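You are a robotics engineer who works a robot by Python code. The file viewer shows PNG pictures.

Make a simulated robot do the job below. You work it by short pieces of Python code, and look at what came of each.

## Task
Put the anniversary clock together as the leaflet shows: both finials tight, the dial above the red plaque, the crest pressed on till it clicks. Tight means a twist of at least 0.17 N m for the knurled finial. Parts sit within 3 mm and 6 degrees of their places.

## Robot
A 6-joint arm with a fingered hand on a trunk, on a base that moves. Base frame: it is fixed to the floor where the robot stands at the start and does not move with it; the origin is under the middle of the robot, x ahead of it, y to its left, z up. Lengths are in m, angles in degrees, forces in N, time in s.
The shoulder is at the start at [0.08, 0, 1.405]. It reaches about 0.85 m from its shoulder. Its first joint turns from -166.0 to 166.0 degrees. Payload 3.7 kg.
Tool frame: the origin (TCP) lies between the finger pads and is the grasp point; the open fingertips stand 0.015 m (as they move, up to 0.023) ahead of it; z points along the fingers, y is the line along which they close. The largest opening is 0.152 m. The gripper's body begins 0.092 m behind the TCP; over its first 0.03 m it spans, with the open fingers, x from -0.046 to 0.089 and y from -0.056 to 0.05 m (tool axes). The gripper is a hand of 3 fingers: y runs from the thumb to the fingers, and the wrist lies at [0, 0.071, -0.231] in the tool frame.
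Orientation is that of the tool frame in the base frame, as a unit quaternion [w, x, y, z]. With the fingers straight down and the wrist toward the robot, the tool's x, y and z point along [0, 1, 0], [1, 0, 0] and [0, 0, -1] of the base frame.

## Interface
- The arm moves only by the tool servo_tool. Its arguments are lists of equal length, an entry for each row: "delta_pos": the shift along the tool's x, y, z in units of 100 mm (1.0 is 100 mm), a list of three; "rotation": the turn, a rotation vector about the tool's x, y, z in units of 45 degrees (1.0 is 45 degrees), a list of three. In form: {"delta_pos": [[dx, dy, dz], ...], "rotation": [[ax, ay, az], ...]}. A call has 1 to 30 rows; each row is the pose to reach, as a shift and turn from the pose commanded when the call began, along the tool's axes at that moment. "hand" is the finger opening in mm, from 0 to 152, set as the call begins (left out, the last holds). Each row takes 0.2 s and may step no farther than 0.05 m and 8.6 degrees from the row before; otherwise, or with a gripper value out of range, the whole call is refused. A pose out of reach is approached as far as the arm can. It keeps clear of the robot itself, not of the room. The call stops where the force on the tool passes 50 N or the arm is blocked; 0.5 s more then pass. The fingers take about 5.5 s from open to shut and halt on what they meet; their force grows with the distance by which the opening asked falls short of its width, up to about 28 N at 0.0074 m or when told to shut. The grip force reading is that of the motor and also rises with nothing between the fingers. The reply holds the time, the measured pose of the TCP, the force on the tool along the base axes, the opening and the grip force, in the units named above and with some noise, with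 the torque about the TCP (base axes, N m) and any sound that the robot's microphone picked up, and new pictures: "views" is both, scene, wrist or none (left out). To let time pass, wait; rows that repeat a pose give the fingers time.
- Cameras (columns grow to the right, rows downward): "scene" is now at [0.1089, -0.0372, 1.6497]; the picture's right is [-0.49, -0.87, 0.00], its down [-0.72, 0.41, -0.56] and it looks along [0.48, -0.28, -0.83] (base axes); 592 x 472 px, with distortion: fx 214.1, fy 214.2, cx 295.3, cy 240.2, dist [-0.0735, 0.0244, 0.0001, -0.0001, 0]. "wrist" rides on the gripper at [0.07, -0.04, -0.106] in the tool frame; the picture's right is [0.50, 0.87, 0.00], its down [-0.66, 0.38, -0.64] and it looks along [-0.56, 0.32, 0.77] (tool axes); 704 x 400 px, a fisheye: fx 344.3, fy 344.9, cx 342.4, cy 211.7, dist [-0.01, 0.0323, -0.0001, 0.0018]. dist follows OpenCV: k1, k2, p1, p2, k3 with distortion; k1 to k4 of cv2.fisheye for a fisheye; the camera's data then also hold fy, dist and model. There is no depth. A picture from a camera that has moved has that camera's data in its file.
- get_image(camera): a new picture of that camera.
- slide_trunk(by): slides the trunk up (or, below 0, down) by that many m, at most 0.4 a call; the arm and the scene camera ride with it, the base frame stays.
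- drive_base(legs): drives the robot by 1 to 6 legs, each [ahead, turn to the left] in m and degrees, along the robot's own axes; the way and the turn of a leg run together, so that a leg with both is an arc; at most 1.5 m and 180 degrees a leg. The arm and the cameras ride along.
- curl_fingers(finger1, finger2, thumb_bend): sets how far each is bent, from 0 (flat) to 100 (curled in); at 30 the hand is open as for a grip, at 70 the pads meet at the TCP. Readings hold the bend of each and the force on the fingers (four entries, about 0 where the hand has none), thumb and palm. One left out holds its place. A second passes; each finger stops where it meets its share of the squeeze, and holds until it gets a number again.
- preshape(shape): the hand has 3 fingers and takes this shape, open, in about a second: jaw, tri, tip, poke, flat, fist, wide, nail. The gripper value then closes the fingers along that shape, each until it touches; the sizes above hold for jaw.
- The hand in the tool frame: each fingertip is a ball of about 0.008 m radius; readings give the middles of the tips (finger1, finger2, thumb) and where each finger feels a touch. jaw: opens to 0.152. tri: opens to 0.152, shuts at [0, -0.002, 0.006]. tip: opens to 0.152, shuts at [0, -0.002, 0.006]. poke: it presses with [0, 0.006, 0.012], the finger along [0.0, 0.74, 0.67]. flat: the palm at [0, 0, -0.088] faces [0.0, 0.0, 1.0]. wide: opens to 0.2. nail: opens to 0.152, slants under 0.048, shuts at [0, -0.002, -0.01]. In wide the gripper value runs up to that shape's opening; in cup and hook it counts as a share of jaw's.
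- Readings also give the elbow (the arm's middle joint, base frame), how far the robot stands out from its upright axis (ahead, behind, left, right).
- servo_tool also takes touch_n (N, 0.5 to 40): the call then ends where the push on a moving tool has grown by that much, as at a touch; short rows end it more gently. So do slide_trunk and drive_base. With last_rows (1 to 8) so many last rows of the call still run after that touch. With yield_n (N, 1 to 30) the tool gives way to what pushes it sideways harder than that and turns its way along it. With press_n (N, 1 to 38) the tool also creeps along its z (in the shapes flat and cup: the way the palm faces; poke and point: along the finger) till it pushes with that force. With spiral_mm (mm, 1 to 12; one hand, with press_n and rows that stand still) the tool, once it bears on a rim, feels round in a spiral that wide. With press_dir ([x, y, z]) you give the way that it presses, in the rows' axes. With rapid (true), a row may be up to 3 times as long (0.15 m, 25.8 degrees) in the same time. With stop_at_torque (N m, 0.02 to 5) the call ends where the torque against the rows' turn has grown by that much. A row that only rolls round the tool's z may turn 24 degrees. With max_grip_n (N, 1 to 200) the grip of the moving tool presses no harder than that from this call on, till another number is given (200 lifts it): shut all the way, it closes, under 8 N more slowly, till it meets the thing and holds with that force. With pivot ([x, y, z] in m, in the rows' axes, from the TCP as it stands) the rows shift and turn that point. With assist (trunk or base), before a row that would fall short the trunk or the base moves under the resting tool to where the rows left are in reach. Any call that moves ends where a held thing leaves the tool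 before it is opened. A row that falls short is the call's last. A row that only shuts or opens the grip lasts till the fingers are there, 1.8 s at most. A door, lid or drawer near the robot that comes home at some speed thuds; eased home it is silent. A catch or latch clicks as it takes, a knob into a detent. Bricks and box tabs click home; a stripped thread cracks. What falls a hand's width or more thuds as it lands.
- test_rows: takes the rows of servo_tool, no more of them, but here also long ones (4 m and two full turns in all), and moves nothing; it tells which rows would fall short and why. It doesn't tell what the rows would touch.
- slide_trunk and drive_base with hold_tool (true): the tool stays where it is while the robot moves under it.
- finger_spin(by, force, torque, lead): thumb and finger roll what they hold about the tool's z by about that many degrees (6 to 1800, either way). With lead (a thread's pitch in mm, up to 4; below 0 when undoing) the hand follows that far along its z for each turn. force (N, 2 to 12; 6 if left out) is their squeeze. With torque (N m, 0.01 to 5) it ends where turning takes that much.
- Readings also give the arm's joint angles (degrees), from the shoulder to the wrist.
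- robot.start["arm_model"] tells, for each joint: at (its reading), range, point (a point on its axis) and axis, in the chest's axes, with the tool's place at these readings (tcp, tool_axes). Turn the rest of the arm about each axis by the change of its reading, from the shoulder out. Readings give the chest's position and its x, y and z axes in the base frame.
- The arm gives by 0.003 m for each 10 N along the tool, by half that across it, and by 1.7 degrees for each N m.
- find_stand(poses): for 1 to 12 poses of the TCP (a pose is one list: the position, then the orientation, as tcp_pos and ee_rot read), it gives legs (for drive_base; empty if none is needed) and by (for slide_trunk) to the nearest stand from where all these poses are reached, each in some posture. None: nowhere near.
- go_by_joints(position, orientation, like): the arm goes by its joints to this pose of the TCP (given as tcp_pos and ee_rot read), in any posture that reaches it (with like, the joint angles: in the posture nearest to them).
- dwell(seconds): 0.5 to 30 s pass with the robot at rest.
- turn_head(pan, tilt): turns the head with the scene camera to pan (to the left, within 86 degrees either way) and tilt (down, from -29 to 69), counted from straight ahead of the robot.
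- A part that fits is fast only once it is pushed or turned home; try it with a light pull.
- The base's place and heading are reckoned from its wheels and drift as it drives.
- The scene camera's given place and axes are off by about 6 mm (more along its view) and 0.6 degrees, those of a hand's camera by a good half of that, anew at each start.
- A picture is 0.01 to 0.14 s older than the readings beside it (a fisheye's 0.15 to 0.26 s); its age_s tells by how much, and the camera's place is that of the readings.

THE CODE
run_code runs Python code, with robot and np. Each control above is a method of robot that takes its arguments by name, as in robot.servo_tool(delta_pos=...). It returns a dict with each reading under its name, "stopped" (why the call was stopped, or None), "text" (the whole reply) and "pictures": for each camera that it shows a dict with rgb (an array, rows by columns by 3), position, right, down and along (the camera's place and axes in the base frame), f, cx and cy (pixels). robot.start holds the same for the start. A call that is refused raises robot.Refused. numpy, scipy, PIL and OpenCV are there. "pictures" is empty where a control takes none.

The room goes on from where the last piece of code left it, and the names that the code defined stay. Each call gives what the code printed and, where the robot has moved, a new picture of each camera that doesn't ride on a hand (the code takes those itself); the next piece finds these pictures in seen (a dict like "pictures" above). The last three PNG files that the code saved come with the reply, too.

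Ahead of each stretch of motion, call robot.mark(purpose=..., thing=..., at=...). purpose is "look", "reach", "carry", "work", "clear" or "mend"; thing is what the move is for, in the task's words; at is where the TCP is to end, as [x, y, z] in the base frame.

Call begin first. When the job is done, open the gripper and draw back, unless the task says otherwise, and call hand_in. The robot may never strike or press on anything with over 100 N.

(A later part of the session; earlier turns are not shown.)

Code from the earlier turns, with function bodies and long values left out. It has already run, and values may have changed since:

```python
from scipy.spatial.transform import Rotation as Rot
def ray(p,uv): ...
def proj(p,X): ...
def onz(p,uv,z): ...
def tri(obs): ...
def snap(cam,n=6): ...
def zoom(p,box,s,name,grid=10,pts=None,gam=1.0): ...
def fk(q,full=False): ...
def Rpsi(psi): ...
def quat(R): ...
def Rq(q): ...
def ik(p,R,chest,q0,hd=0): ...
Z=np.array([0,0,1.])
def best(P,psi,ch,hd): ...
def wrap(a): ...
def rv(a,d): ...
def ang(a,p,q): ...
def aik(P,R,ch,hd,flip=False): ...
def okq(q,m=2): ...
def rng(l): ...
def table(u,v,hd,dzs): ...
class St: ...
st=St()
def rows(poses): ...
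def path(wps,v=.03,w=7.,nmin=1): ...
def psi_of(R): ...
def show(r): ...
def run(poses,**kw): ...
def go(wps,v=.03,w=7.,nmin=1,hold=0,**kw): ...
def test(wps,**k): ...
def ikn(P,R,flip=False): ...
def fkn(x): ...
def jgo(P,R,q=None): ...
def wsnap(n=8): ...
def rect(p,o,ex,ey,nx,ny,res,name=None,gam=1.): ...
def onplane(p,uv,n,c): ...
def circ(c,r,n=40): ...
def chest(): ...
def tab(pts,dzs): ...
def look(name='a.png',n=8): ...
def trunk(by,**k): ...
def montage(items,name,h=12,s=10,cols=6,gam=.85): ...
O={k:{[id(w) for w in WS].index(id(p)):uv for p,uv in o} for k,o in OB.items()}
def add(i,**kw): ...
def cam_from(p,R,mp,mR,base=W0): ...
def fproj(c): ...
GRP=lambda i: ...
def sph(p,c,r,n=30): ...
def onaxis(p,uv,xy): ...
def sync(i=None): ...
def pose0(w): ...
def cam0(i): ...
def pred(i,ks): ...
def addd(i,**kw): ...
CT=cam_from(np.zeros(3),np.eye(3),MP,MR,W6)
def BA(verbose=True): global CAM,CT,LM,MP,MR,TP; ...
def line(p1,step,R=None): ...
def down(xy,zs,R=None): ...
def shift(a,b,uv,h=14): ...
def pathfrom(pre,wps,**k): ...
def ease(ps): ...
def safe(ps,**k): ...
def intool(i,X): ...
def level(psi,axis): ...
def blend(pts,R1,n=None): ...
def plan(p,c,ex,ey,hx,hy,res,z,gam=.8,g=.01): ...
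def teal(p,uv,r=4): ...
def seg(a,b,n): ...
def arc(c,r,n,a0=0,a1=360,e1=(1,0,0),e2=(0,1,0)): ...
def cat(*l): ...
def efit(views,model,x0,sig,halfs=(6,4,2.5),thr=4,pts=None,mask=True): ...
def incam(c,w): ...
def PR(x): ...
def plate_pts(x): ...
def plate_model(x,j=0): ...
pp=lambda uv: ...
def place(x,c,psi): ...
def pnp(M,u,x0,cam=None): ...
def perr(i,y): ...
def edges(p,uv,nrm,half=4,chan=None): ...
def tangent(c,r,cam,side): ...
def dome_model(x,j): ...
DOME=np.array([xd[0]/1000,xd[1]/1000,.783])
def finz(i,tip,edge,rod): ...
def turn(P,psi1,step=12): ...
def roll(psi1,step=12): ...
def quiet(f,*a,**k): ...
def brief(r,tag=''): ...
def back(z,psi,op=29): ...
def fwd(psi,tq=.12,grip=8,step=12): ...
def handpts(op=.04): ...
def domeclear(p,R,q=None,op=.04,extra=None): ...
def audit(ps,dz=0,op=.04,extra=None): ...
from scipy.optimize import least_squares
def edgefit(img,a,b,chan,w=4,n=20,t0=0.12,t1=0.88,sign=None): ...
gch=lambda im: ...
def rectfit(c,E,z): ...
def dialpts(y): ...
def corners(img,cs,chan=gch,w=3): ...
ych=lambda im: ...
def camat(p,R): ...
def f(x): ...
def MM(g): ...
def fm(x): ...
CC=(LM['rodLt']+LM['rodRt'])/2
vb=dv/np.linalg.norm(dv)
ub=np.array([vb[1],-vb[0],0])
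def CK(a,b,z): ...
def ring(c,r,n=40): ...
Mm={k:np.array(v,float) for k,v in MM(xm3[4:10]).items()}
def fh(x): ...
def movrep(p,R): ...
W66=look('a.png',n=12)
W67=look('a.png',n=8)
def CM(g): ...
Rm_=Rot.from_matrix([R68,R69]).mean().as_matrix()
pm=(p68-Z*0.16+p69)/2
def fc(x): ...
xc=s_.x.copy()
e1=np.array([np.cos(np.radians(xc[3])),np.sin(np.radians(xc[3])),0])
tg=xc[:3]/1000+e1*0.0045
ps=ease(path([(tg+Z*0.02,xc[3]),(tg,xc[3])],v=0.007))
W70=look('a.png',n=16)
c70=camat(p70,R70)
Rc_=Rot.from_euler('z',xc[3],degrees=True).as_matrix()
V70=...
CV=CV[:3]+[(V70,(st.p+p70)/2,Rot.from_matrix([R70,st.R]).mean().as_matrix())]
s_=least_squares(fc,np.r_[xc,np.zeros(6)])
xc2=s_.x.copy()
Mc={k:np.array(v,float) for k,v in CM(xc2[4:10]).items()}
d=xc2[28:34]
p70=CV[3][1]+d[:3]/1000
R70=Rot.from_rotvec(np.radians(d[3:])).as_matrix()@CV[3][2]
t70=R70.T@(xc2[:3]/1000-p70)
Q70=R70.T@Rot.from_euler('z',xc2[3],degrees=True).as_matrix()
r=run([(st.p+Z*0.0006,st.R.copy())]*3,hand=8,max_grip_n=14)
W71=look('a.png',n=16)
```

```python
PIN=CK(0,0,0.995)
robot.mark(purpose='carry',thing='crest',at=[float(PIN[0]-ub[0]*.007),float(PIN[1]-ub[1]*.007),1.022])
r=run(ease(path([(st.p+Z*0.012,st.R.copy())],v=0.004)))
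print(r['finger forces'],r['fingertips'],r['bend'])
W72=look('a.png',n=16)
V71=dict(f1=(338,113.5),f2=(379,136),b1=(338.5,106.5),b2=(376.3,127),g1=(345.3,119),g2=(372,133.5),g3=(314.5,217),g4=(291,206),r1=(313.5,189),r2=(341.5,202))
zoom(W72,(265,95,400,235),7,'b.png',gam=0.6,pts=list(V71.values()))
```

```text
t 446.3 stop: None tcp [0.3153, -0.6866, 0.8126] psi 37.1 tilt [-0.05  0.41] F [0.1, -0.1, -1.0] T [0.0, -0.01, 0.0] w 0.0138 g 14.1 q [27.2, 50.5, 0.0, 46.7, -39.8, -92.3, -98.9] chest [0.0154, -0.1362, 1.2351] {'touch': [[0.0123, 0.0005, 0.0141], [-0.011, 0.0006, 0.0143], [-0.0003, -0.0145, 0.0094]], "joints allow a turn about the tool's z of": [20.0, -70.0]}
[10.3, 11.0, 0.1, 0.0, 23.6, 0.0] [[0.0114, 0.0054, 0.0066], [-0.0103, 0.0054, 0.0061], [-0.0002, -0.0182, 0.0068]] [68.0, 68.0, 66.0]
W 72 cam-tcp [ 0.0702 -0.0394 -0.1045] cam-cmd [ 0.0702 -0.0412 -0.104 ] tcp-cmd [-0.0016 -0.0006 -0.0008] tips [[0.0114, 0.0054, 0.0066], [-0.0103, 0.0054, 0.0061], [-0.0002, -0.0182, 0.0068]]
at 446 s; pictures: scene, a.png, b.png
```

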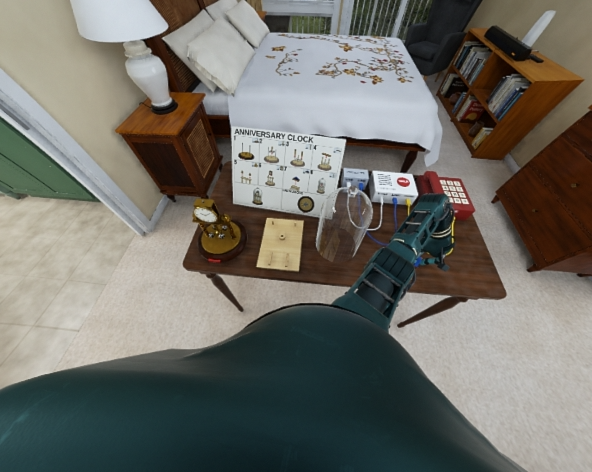

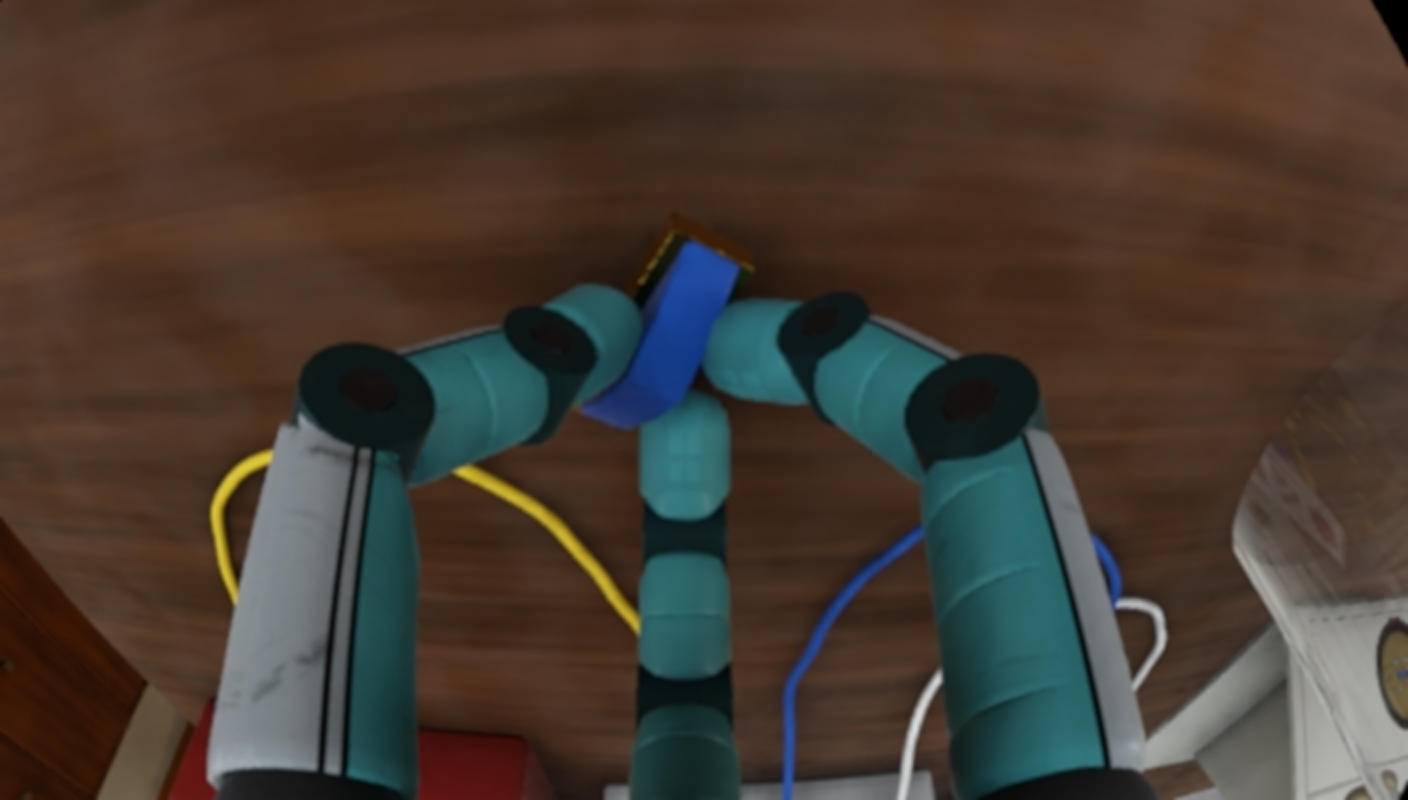

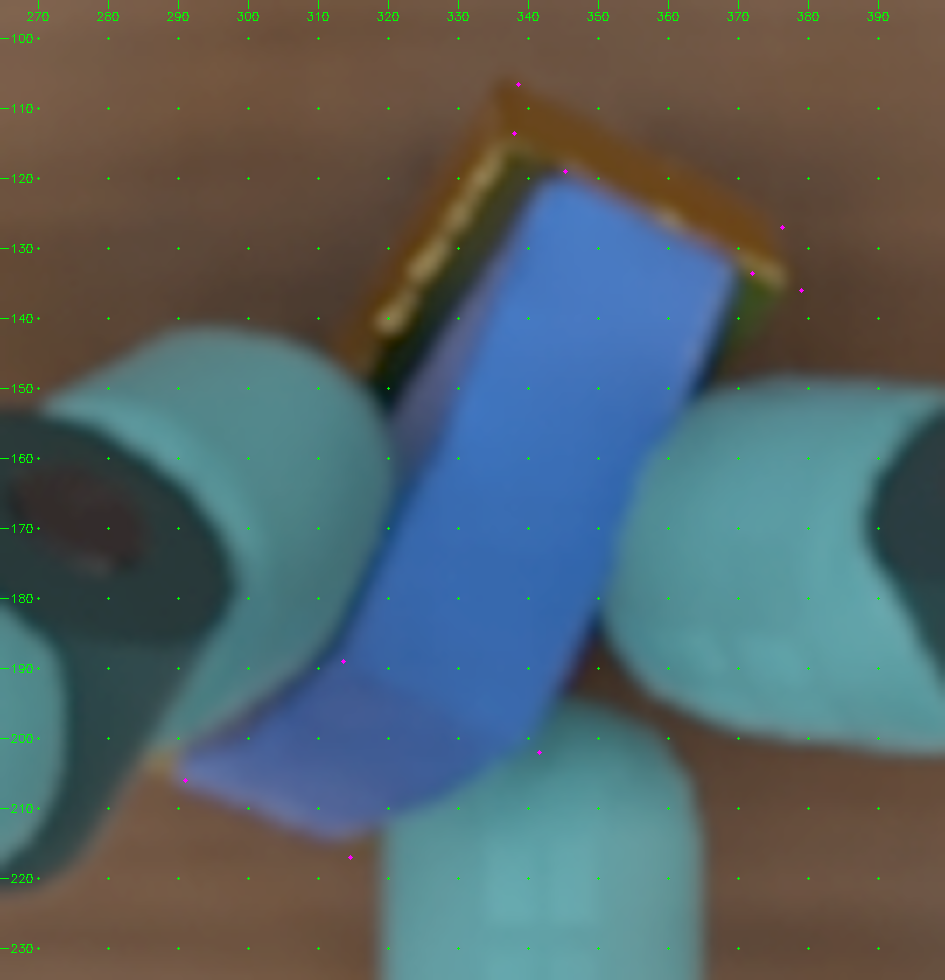

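```python
print(st.r['trunk travel left (down, up)'],st.r['chest position'])
up=st.r['trunk travel left (down, up)'][1]
tab([('pin',CK(-7,0,1.005)),('pinhov',CK(-7,0,1.04)),('domepick',np.array([DOME[0],DOME[1],1.07])),('domeup',np.array([DOME[0],DOME[1],1.15])),('domeup2',np.array([DOME[0],DOME[1],1.3])),('mid',np.array([.56,-.25,1.25])),('mid2',np.array([.57,-.2,1.33])),('over',CK(0,0,1.32)),('over2',CK(0,0,1.34)),('half',CK(0,0,1.2)),('down',CK(0,0,1.09))],[up-0.004,up-0.03])
```

```text
[-0.596, 0.244] [0.0154, -0.1362, 1.2351]
pin [(0.24, [[98, 186], [204, 292]]), (0.214, [[90, 186], [206, 302]])]
pinhov [(0.24, [[86, 186], [206, 304]]), (0.214, [[78, 186], [206, 312]])]
domepick [(0.24, [[60, 134], [158, 232]]), (0.214, [[66, 134], [158, 226]])]
domeup [(0.24, [[82, 132], [160, 210]]), (0.214, [[90, 132], [162, 202]])]
domeup2 [(0.24, []), (0.214, [])]
mid [(0.24, []), (0.214, [])]
mid2 [(0.24, []), (0.214, [])]
over [(0.24, [[154, 178], [212, 238]]), (0.214, [[172, 178], [214, 220]])]
over2 [(0.24, [[166, 178], [214, 226]]), (0.214, [])]
half [(0.24, [[118, 182], [208, 272]]), (0.214, [[124, 182], [210, 266]])]
down [(0.24, [[76, 184], [206, 314]]), (0.214, [[94, 184], [206, 296]])]
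at 446 s; pictures: none, as the robot has not moved
```

```python
r=trunk(0.238)
print(r['finger forces'],r['fingertips'],r['trunk travel left (down, up)'])
W73=look('a.png',n=16); S73=snap('scene',16)
zoom(W73,(265,95,400,235),7,'b.png',gam=0.6,pts=list(V71.values()))
hv=CK(-7,0,1.038)
wq=[(np.array([.275,-.56,1.04]),58),(np.array([.265,-.41,1.02]),90),(np.array([.34,-.25,1.02]),122),(np.array([.47,-.11,1.036]),148),(hv,156.9)]
ps=ease(path(wq,v=0.036));print(len(ps))
audit(ps,0,0.015)
```

```text
t 450.1 stop: None tcp [0.3158, -0.6854, 1.0502] psi 37.1 tilt [-0.05  0.41] F [-0.2, -0.7, -0.3] T [0.0, 0.02, -0.01] w 0.0136 g 14.0 q [27.1, 50.4, 0.0, 46.9, -39.8, -92.5, -99.0] chest [0.015, -0.1355, 1.4726] {'touch': [[0.0094, -0.0007, 0.0041], [-0.0099, 0.0005, 0.0136], [-0.0001, -0.0137, 0.0078]]}
[8.9, 12.1, 0.0, 0.0, 21.2, 0.1] [[0.0078, 0.005, 0.0037], [-0.009, 0.0046, 0.0054], [0.0004, -0.0193, 0.0069]] [-0.834, 0.006]
W 73 cam-tcp [ 0.0696 -0.04   -0.1052] cam-cmd [ 0.0703 -0.0406 -0.1048] tcp-cmd [-0.0011  0.0006 -0.0007] tips [[0.0078, 0.005, 0.0037], [-0.009, 0.0046, 0.0054], [0.0004, -0.0193, 0.0069]]
26
[ 0.309 -0.669  1.05 ] 40 [  26.   47.   54.  -40.  -93. -103.] 0.183
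[ 0.295 -0.635  1.047] 46 [  26.   37.   72.  -39.  -97. -112.] 0.176
[ 0.284 -0.601  1.044] 51 [  25.   30.   85.  -39.  -99. -119.] 0.154
[ 0.276 -0.568  1.041] 57 [  24.   23.   95.  -38. -100. -124.] 0.131
[ 0.272 -0.535  1.037] 63 [  22.   18.  104.  -36. -100. -129.] 0.11
[ 0.269 -0.503  1.031] 70 [  19.   12.  111.  -34.  -99. -134.] 0.095
[ 0.267 -0.47   1.026] 77 [  17.    6.  117.  -32.  -97. -137.] 0.087
[ 0.265 -0.438  1.021] 84 [  14.    1.  123.  -30.  -96. -140.] 0.09
[ 0.265 -0.406  1.02 ] 91 [  10.   -3.  128.  -29.  -95. -142.] 0.101
[ 0.271 -0.373  1.02 ] 97 [   4.   -7.  132.  -29.  -95. -143.] 0.115
[ 0.285 -0.34   1.02 ] 104 [  -4.   -9.  133.  -29.  -95. -142.] 0.11
[ 0.303 -0.307  1.02 ] 110 [ -12.   -9.  134.  -30.  -96. -140.] 0.1
[ 0.323 -0.275  1.02 ] 117 [ -20.   -8.  133.  -31.  -97. -139.] 0.098
[ 0.343 -0.246  1.02 ] 123 [ -27.   -7.  131.  -31.  -97. -138.] 0.105
[ 0.363 -0.217  1.022] 128 [ -33.   -4.  129.  -32.  -98. -138.] 0.12
[ 0.386 -0.19   1.025] 132 [ -38.   -0.  126.  -32.  -99. -138.] 0.141
[ 0.411 -0.164  1.029] 137 [ -42.    4.  122.  -31.  -99. -139.] 0.163
[ 0.437 -0.139  1.033] 142 [ -45.    8.  118.  -30.  -97. -140.] 0.175
[ 0.464 -0.115  1.036] 147 [ -47.   12.  112.  -29.  -95. -141.] 0.191
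[ 0.491 -0.093  1.037] 150 [ -49.   17.  105.  -28.  -93. -141.] 0.21
[ 0.519 -0.073  1.037] 152 [ -50.   22.   98.  -28.  -90. -140.] 0.232
[ 0.549 -0.053  1.038] 154 [ -51.   27.   89.  -27.  -86. -139.] 0.255
[ 0.581 -0.035  1.038] 156 [ -52.   33.   79.  -27.  -82. -139.] 0.28
[ 0.594 -0.028  1.038] 157 [ -52.   35.   74.  -27.  -79. -138.] 0.291
[ 0.596 -0.026  1.038] 157 [ -52.   36.   73.  -27.  -79. -138.] 0.293
[ 0.596 -0.026  1.038] 157 [ -52.   36.   73.  -27.  -79. -138.] 0.293
at 450 s; pictures: scene, a.png, b.png
```

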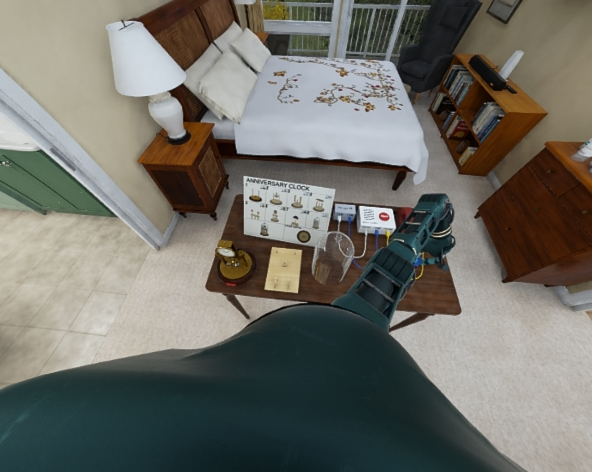

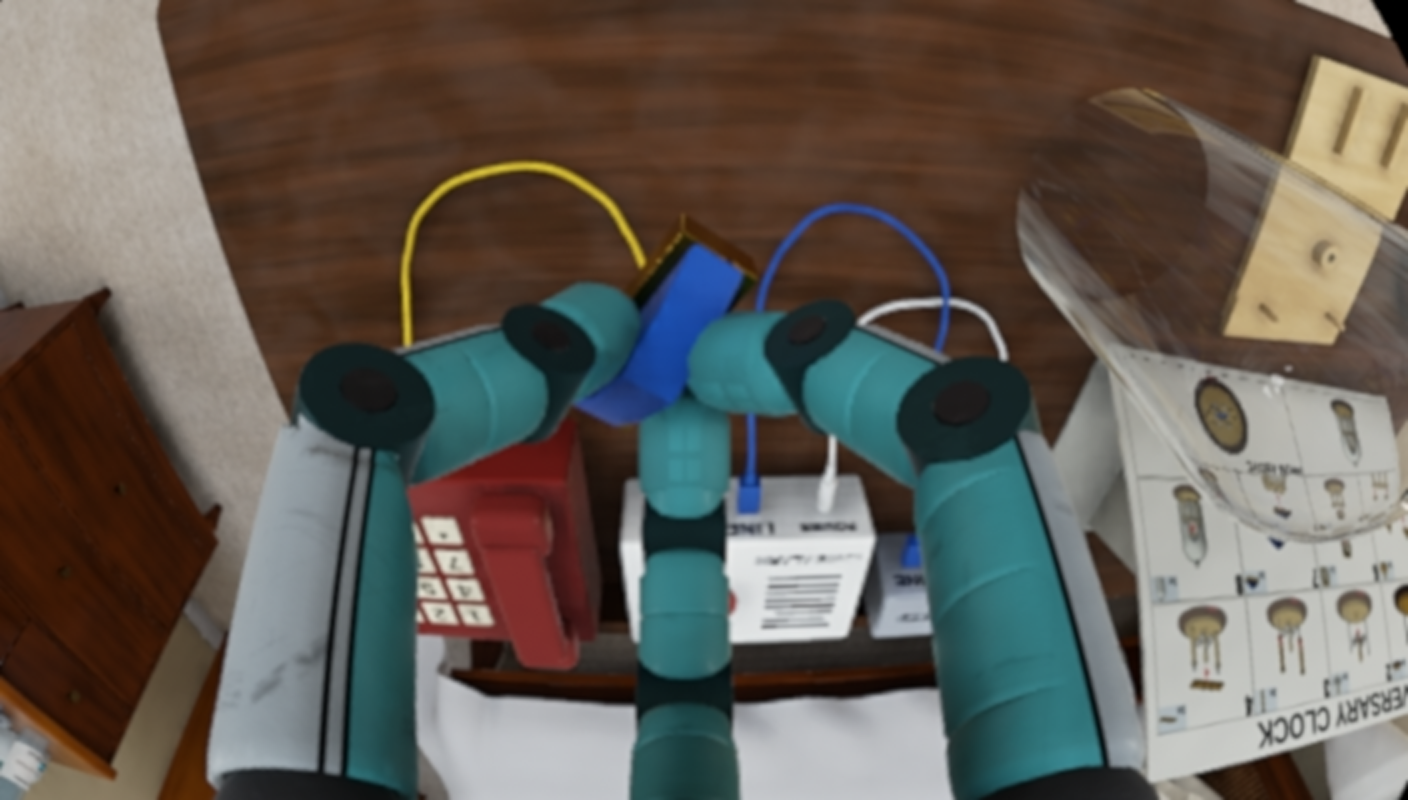

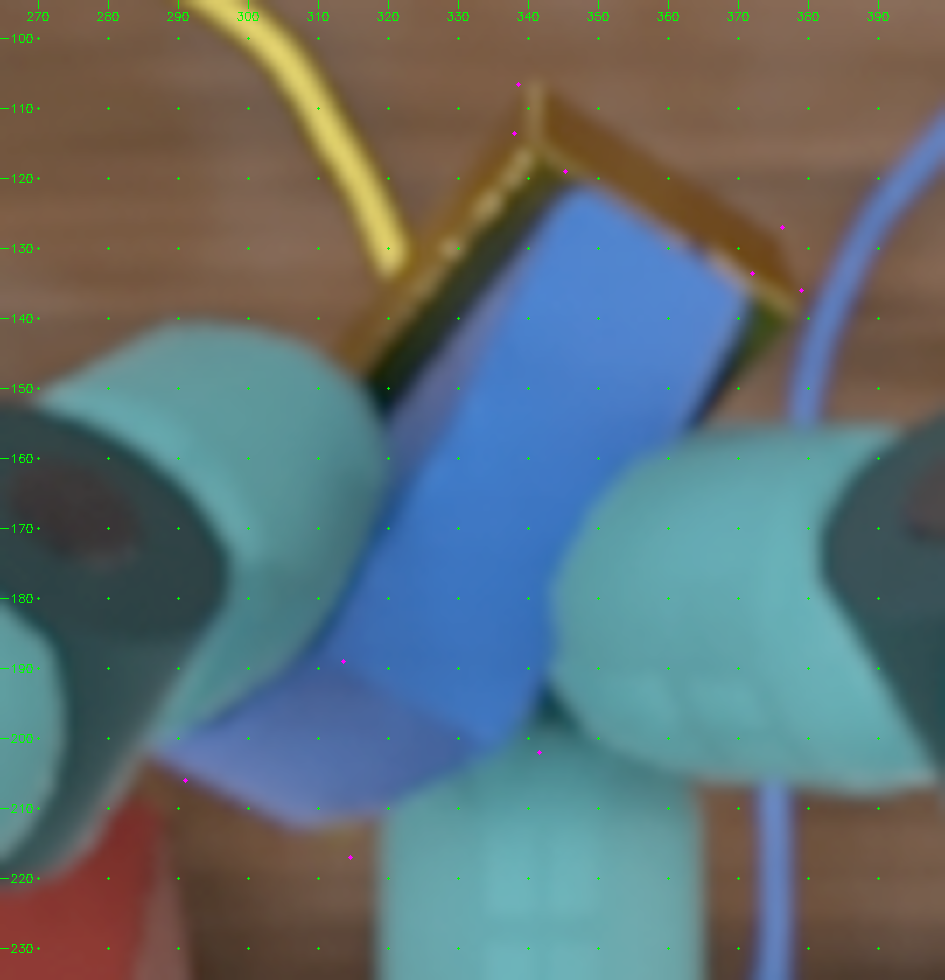

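```python
V72=dict(f1=(336.3,113.7),f2=(377.5,134.3),b1=(336,105.5),b2=(374.5,125.5),g1=(343.3,118.3),g2=(370.5,132),g3=(312,215),g4=(288.3,205),r1=(313.3,189),r2=(340.5,202))
V73=dict(f1=(340.7,114.3),f2=(379.5,138.7),b1=(340.7,106),b2=(376.3,129.3),g1=(347,120),g2=(372.8,136),g3=(307.5,213.7),g4=(285,202.3),r1=(311,188.3),r2=(337.3,201.5))
def cpose(V,x0=np.zeros(6),show=True):
    def fh(x):
        Q=Rot.from_rotvec(np.radians(x[3:])).as_matrix()@Q70
        return np.concatenate([proj(CT,t70+x[:3]/1000+Q@Mc[k]/1000)-proj(CT,t70+Q70@Mc[k]/1000)-(np.array(V[k])-V70[k]) for k in V])
    s_=least_squares(fh,x0)
    t=t70+s_.x[:3]/1000;Q=Rot.from_rotvec(np.radians(s_.x[3:])).as_matrix()@Q70
    if show: print('t',(t*1000).round(1),'rot',s_.x[3:].round(1),'rms',s_.fun.std().round(2),'sd',(0.5*np.sqrt(np.diag(np.linalg.inv(s_.jac.T@s_.jac)))).round(1))
    return t,Q
for V in (V71,V72,V73): cpose(V)
```

```text
t [ 0.  -6.7 12.5] rot [ 0.7  0.3 -0.1] rms 0.33 sd [0.2 0.1 0.4 0.5 0.4 0.2]
t [ 0.2 -7.8 12.3] rot [3.6 1.  0.5] rms 0.46 sd [0.2 0.1 0.4 0.5 0.4 0.2]
t [-0.1 -8.  12.7] rot [1.7 1.6 4.6] rms 0.47 sd [0.2 0.1 0.4 0.5 0.4 0.2]
at 450 s; pictures: none, as the robot has not moved
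```

```python
ps_=161.5
hv=CK(0,0,1.038)+0.008*np.array([np.cos(np.radians(ps_)),np.sin(np.radians(ps_)),0])
wq=[(np.array([.28,-.56,1.04]),58),(np.array([.275,-.41,1.02]),90),(np.array([.35,-.255,1.02]),123),(np.array([.475,-.11,1.036]),150),(hv,ps_)]
ps=ease(path(wq,v=0.037));print(len(ps))
r=safe(ps,max_grip_n=9)
print(r['finger forces'],r['fingertips'])
W74=look('a.png',n=20)
zoom(W74,(265,75,425,235),6,'b.png',gam=0.6,pts=list(V73.values()))
```

```text
25
t 455.6 stop: None tcp [0.5933, -0.0246, 1.0374] psi 161.6 tilt [0.09 0.07] F [-0.1, -0.4, -0.4] T [-0.03, -0.04, 0.01] w 0.0144 g 8.9 q [-52.4, 33.6, 0.0, 77.3, -24.7, -79.2, -142.5] chest [0.0142, -0.1347, 1.4717] {'touch': [[0.0097, -0.001, 0.0048], [-0.0104, 0.0002, 0.0131], [0.001, -0.0141, 0.008]], "joints allow a turn about the tool's z of": [80.0, -20.0]}
[6.7, 8.6, 0.0, 0.1, 15.8, 0.0] [[0.0092, 0.0047, 0.0031], [-0.0091, 0.0066, 0.0053], [0.0004, -0.0193, 0.0069]]
W 74 cam-tcp [ 0.0712 -0.0424 -0.1069] cam-cmd [ 0.0701 -0.0399 -0.1062] tcp-cmd [-0.002   0.002  -0.0006] tips [[0.0092, 0.0047, 0.0031], [-0.0091, 0.0066, 0.0053], [0.0004, -0.0193, 0.0069]]
at 456 s; pictures: scene, a.png, b.png
```

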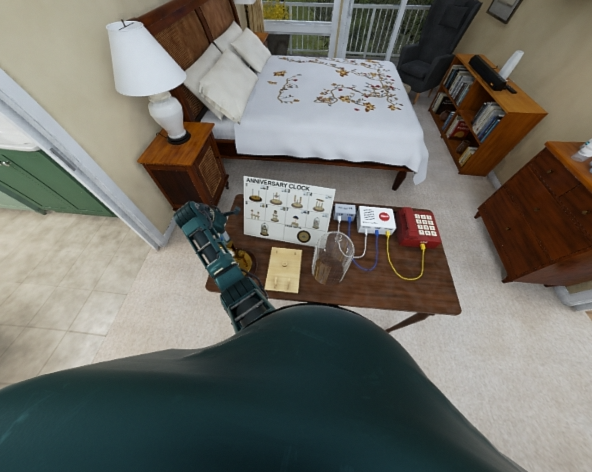

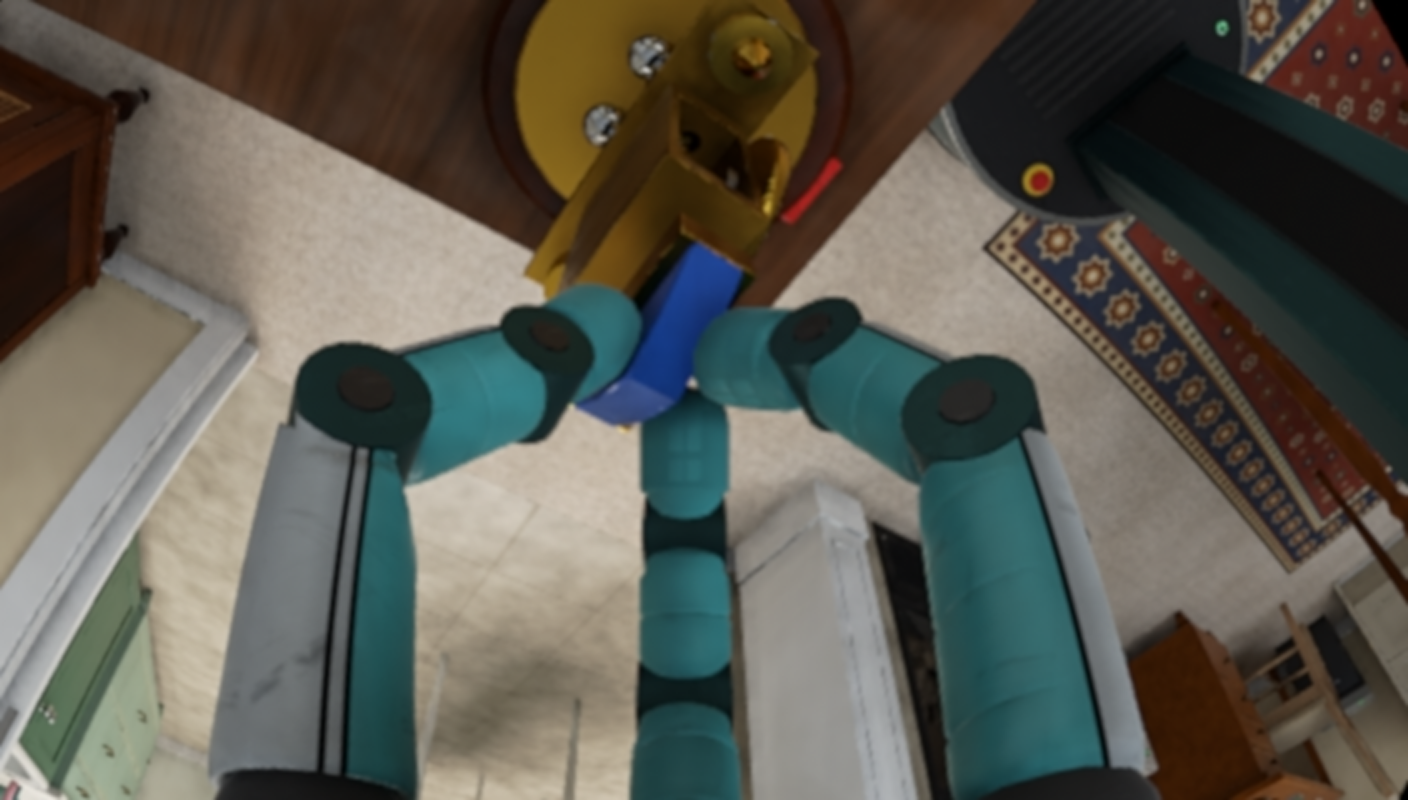

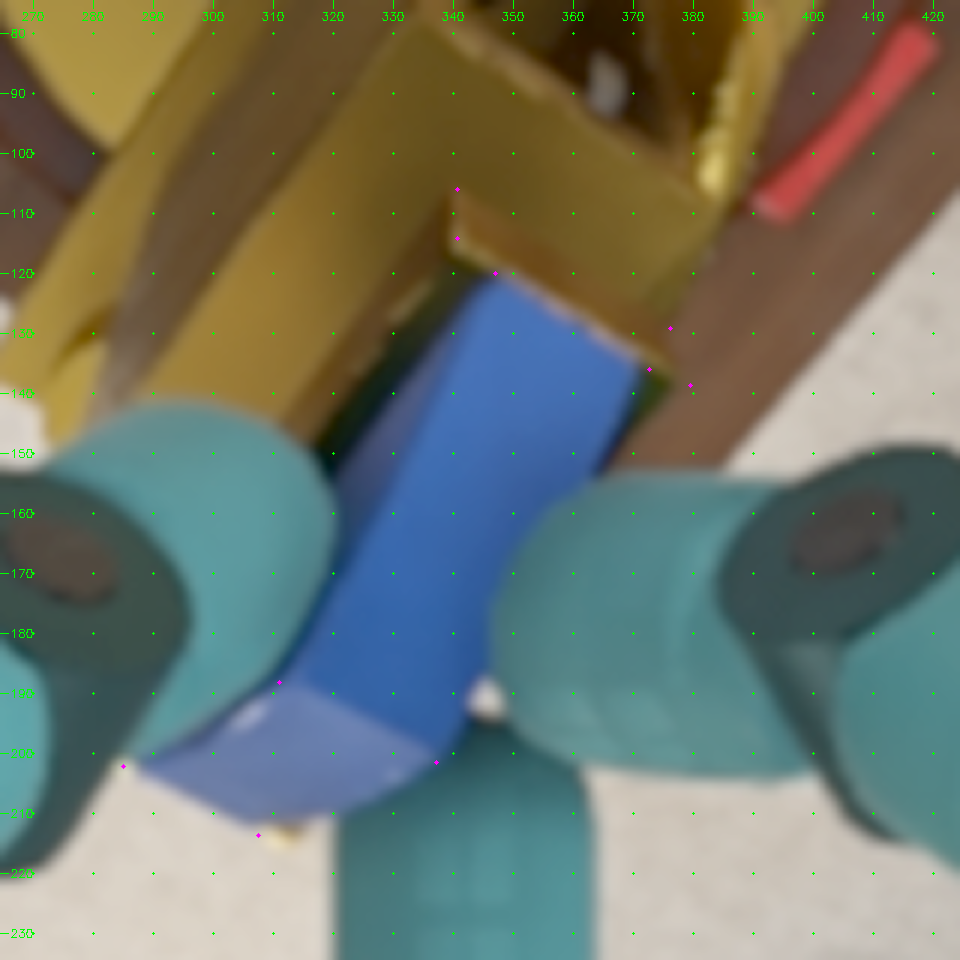

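```python
p74,R74=pose0(W74);c74=camat(p74,R74); p67,R67=pose0(W67);c67=camat(p67,R67)
MW={'m'+k:CK(v[0],v[1],0.9945+v[2]/1000) for k,v in Mm.items()}
it=[]
for nm,W,c_ in (('66',W66,CAM[66]),('67',W67,c67),('74',W74,c74)):
    for k in 'mA mB mC mD mP'.split():
        if nm=='74' and k in('mC','mD','mP'): continue
        it.append((k+nm,W,proj(c_,MW[k])))
for k in 'pb3 pb4'.split(): it.append((k+'_67',W67,proj(c67,LM[k])))
for k in 'pb1 pb2 Pc1 PpR'.split(): it.append((k+'_74',W74,proj(c74,LM[k])))
montage(it,'a.png',h=12,s=10,cols=6,gam=0.7)
zoom(W74,(290,0,420,145),7,'b.png',gam=0.6,pts=[proj(c74,X) for X in ring(CK(0,-50,.931),.012)+[CK(-19,-63,.919)]+[MW['mA']+(MW['mD']-MW['mA'])*t for t in np.linspace(0,.7,8)]+[MW['mB']+(MW['mC']-MW['mB'])*t for t in np.linspace(0,.3,4)]])
zoom(W67,(270,0,400,130),7,'c.png',gam=0.6,pts=[proj(c67,X) for X in ring(CK(0,-50,.931),.012)])
print(proj(c67,LM['rodRt']),proj(c74,LM['rodRt']))
```

```text
[308.1669  30.256 ] [375.7475  26.9627]
at 456 s; pictures: a.png, b.png, c.png
```

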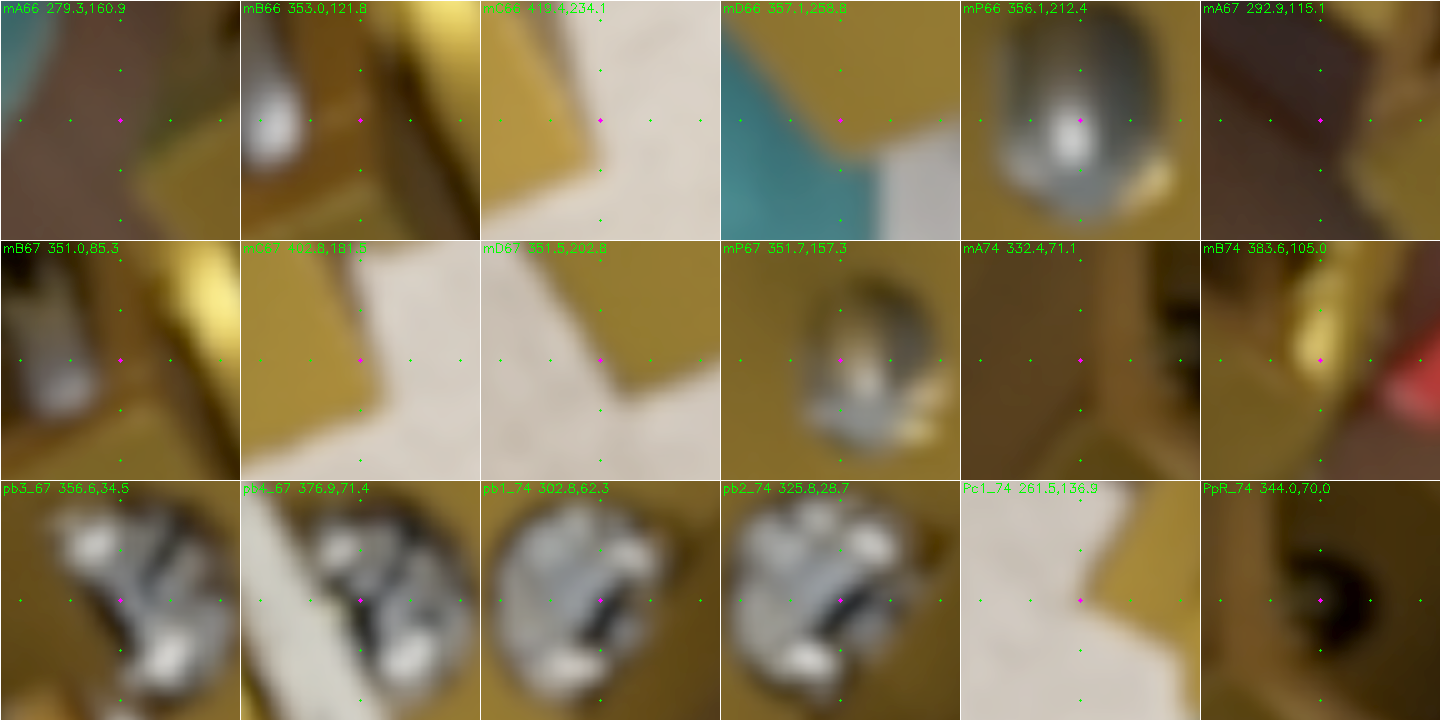

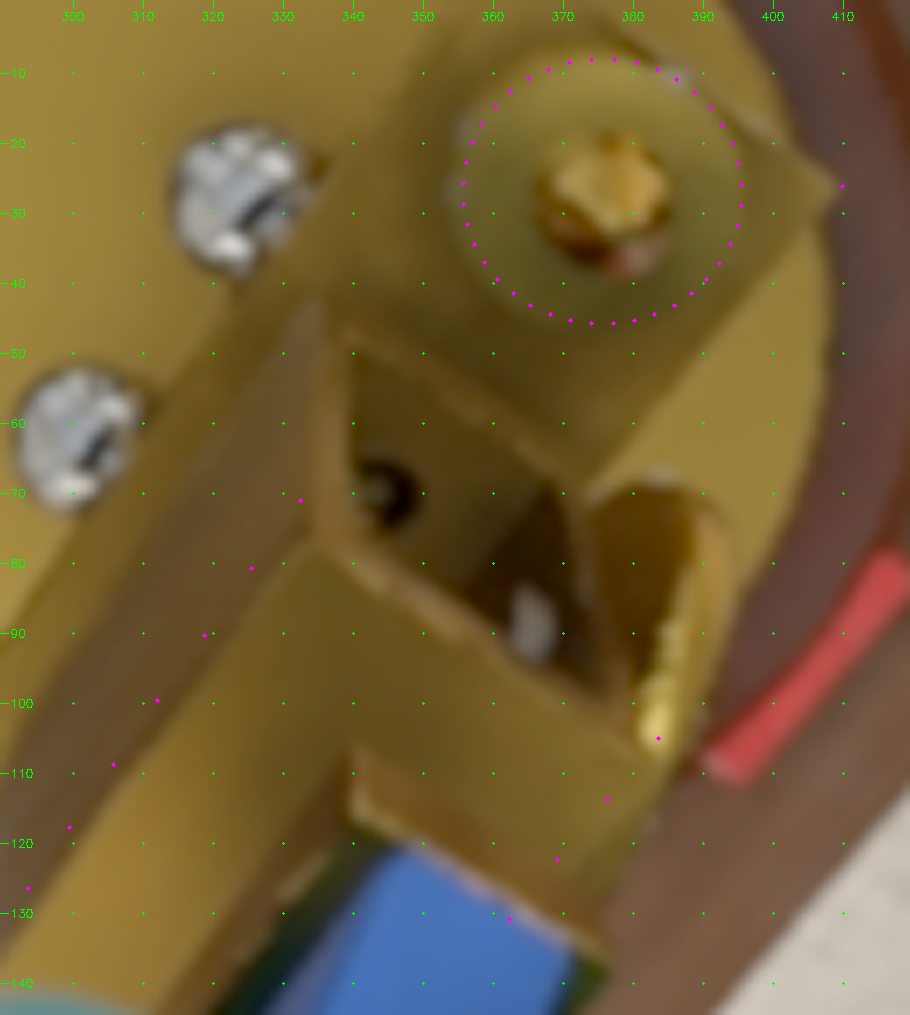

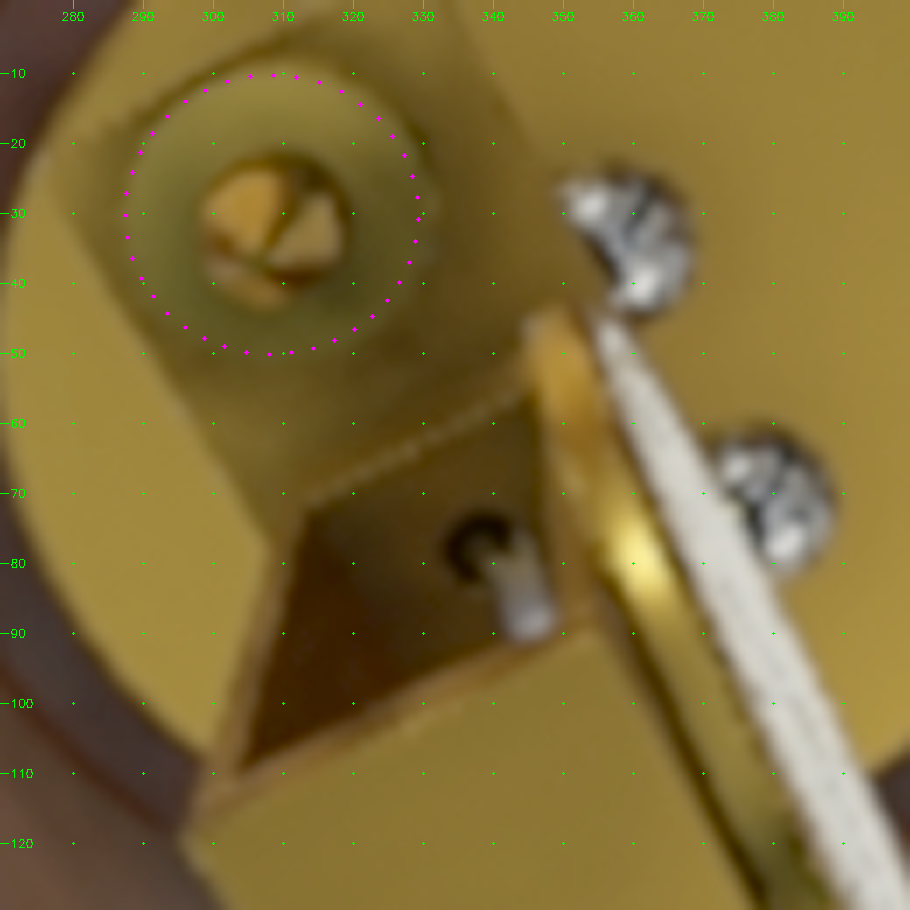

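```python
def ad(i,c_,**kw):
    add(i,**{k:tuple(proj(c_,MW[k] if k in MW else LM[k])+np.array(v)) for k,v in kw.items()})
ad(66,CAM[66],mA=(1.3,6.2),mB=(1.8,6.3),mC=(.6,4.8),mD=(.5,4.6),mP=(.3,6.5))
ad(67,c67,mA=(2.0,4.4),mB=(3.0,4.3),mC=(3.0,4.9),mD=(2.2,5.0),mP=(2.8,6.0),pb3=(1.9,-.2),pb4=(1.3,-.2)); add(67,rodRt=(309.3,30.0))
add(74,mA=(334.5,76.8),mB=(385.3,110.3),pb1=(300.9,62.2),pb2=(324,27.6),Pc1=(261.8,137.2),PpR=(343.3,69.7),rodRt=(375.0,26.5))
BA('mA mB mC mD mP rodRt rodLt Pc1')
for k in 'mA mB mC mD mP'.split(): print(k,round((LM[k]-CC)@ub*1000,1),round((LM[k]-CC)@vb*1000,1),LM[k][2].round(4))
V74=dict(f1=(339.3,115),f2=(377.3,137.5),b1=(340,106),g1=(346.3,119.7),g2=(371.6,135),g3=(307.5,212.7),g4=(285.5,201.5),r1=(312.5,187.7),r2=(338.7,201))
zoom(W74,(275,95,395,225),8,'a.png',gam=0.55,pts=list(V74.values()))
tc,Qc=cpose(V74)
def crep(p,R):
    for nm,X in [('sock',(0,0,-7.7)),('ftop',(0,0,0)),('ridge',(0,0,16))]:
        W=p+R@(tc+Qc@np.array(X)/1000); print(nm,round((W-CC)@ub*1000,1),round((W-CC)@vb*1000,1),round(W[2],4))
    Q=R@Qc;print('yaw',np.degrees(np.arctan2(Q[1,0],Q[0,0])).round(1),'tilt',np.degrees([Q[:,2]@ub,Q[:,2]@vb]).round(1))
crep(*TP[74][:2])
```

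```text
rms px 0.29 mount [ 0.0698 -0.0409 -0.106 ] sd mm [0.3 0.3 1.8] rot [-0.   -0.19  0.15]
bad [('rodRb', 9, array([ 1.2, -0.4])), ('leafBL', 37, array([-1.2,  0.3]))]
 v 66 [ 0.6084 -0.0308  0.9884] dp [-0.3 -0.3  1.2] dr [-0.02  0.1   0.08] tilt [-0.23 -0.43] psi 96.94 p-cmd [-1.2  0.2  0.4]
 v 67 [ 0.6078 -0.0312  1.0262] dp [ 0.5 -0.4 -0.9] dr [-0.05 -0.1  -0.06] tilt [ 0.33 -0.09] psi 98.57 p-cmd [-0.8 -0.4 -1.4]
 v 74 [ 0.5933 -0.0253  1.0379] dp [-0.1  0.  -0.2] dr [ 0.05  0.25 -0.07] tilt [-0.2   0.15] psi 161.56 p-cmd [-2.   1.3 -0.1]
  rodLt [0.6225 0.0169 0.931 ] [0.3 0.3 1.9]
  rodRt [ 0.5833 -0.0752  0.931 ] [0.2 0.2 1.9]
  Pc1 [0.6449 0.0216 0.9182] [0.3 0.4 1.9]
  mA [ 0.6037 -0.0597  1.0005] [0.4 0.3 2. ]
  mB [ 0.5784 -0.0489  1.0003] [0.3 0.3 2. ]
  mC [0.6009 0.0026 0.9974] [1.  1.5 2.7]
  mD [ 0.6271 -0.0085  0.9974] [1.5 1.3 2.7]
  mP [ 0.6034 -0.0284  1.0046] [1.  0.9 2.5]
mA 12.8 -27.9 1.0005
mB -14.8 -27.8 1.0003
mC -14.2 28.4 0.9974
mD 14.3 28.4 0.9974
mP 0.1 0.8 1.0046
t [-1.  -7.7 14.6] rot [3.7 1.3 4.4] rms 0.51 sd [0.3 0.2 0.5 0.5 0.4 0.2]
sock -2.3 1.3 1.0156
ftop -2.8 1.4 1.0233
ridge -3.8 1.6 1.0392
yaw 157.4 tilt [-3.5  0.8]
at 456 s; pictures: a.png
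```

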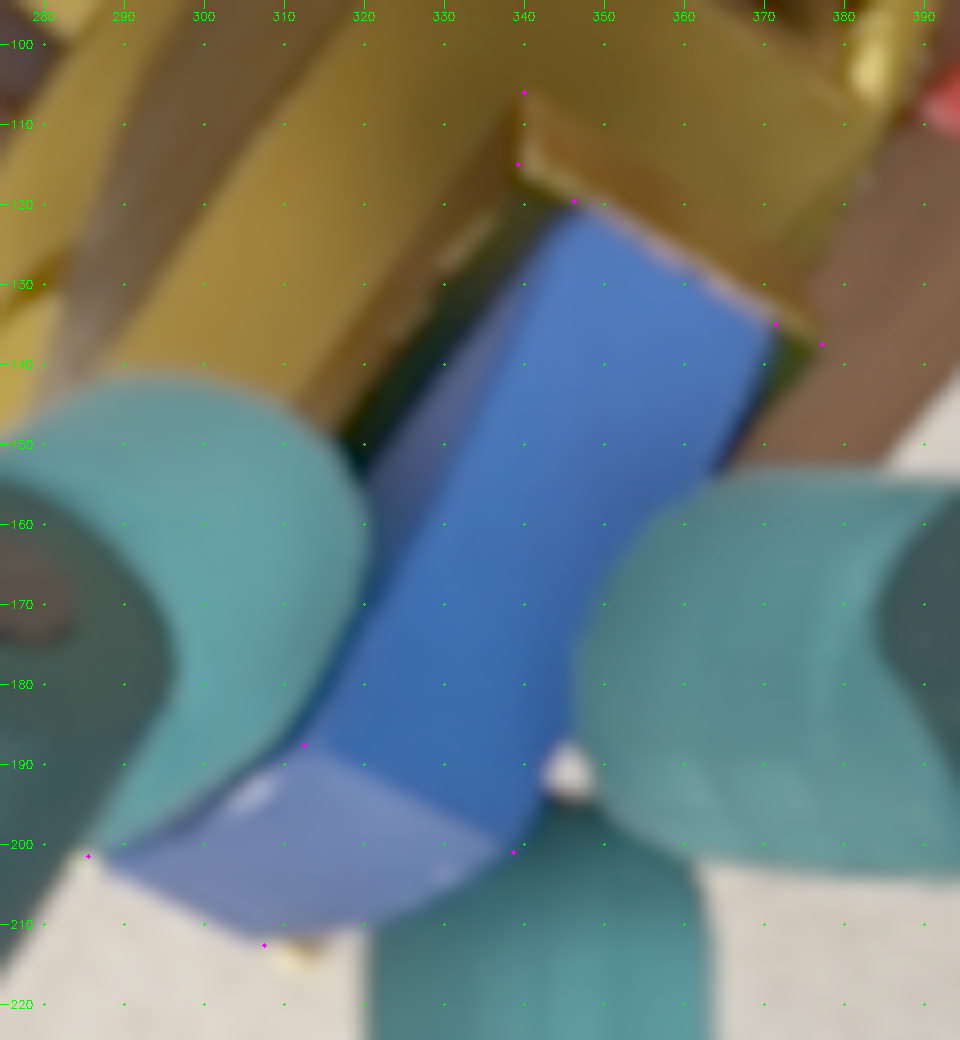

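```python
for i in (66,67):
    Ps=[onz(CAM[i],O[k][i],1.0002) for k in 'mA mB mC mD'.split()]
    print(i,[(round((P-CC)@ub*1000,1),round((P-CC)@vb*1000,1)) for P in Ps+[np.mean(Ps,0),onz(CAM[i],O['mP'][i],1.0067)]])
V74b=dict(V74);V74b.update(g3=(307.6,213.4),g4=(285.2,202.0))
def cpose2(V,z0,sz=0.5):
    def fh(x):
        Q=Rot.from_rotvec(np.radians(x[3:])).as_matrix()@Q70
        return np.r_[np.concatenate([proj(CT,t70+x[:3]/1000+Q@Mc[k]/1000)-proj(CT,t70+Q70@Mc[k]/1000)-(np.array(V[k])-V70[k]) for k in V])/0.6,(t70[2]*1000+x[2]-z0)/sz]
    s_=least_squares(fh,np.zeros(6))
    t=t70+s_.x[:3]/1000;Q=Rot.from_rotvec(np.radians(s_.x[3:])).as_matrix()@Q70
    print('t',(t*1000).round(1),'rot',s_.x[3:].round(1),s_.fun.round(1));return t,Q
tc,Qc=cpose2(V74b,12.9); crep(*TP[74][:2])
zoom(W74,(275,65,405,225),7,'a.png',gam=0.55,pts=[proj(CT,tc+Qc@(Mc[a]+(Mc[b]-Mc[a])*t)/1000) for a,b in [('f1','f2'),('f1','f4'),('g1','r1'),('r1','r2'),('g2','r2'),('g3','g4'),('r2','g3'),('b1','b2'),('g1','g4')] for t in np.linspace(0,1,6)])
```

```text
66 [(np.float64(12.8), np.float64(-27.7)), (np.float64(-14.9), np.float64(-27.8)), (np.float64(-14.7), np.float64(25.6)), (np.float64(12.9), np.float64(25.6)), (np.float64(-1.0), np.float64(-1.1)), (np.float64(-0.6), np.float64(-0.8))]
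67 [(np.float64(13.1), np.float64(-27.9)), (np.float64(-14.8), np.float64(-27.8)), (np.float64(-14.7), np.float64(26.3)), (np.float64(13.3), np.float64(26.3)), (np.float64(-0.8), np.float64(-0.8)), (np.float64(-0.6), np.float64(-0.3))]
t [-0.5 -8.  13.6] rot [3.5 1.1 4.3] [ 1.7 -1.2  1.1  0.7 -1.   0.4 -0.  -0.7 -1.1 -0.4  1.  -0.  -1.1  0.1 -1.2  0.8  0.7  0.9  1.4]
sock -2.0 0.9 1.0166
ftop -2.5 1.0 1.0243
ridge -3.4 1.2 1.0403
yaw 157.4 tilt [-3.3  0.6]
at 456 s; pictures: a.png
```

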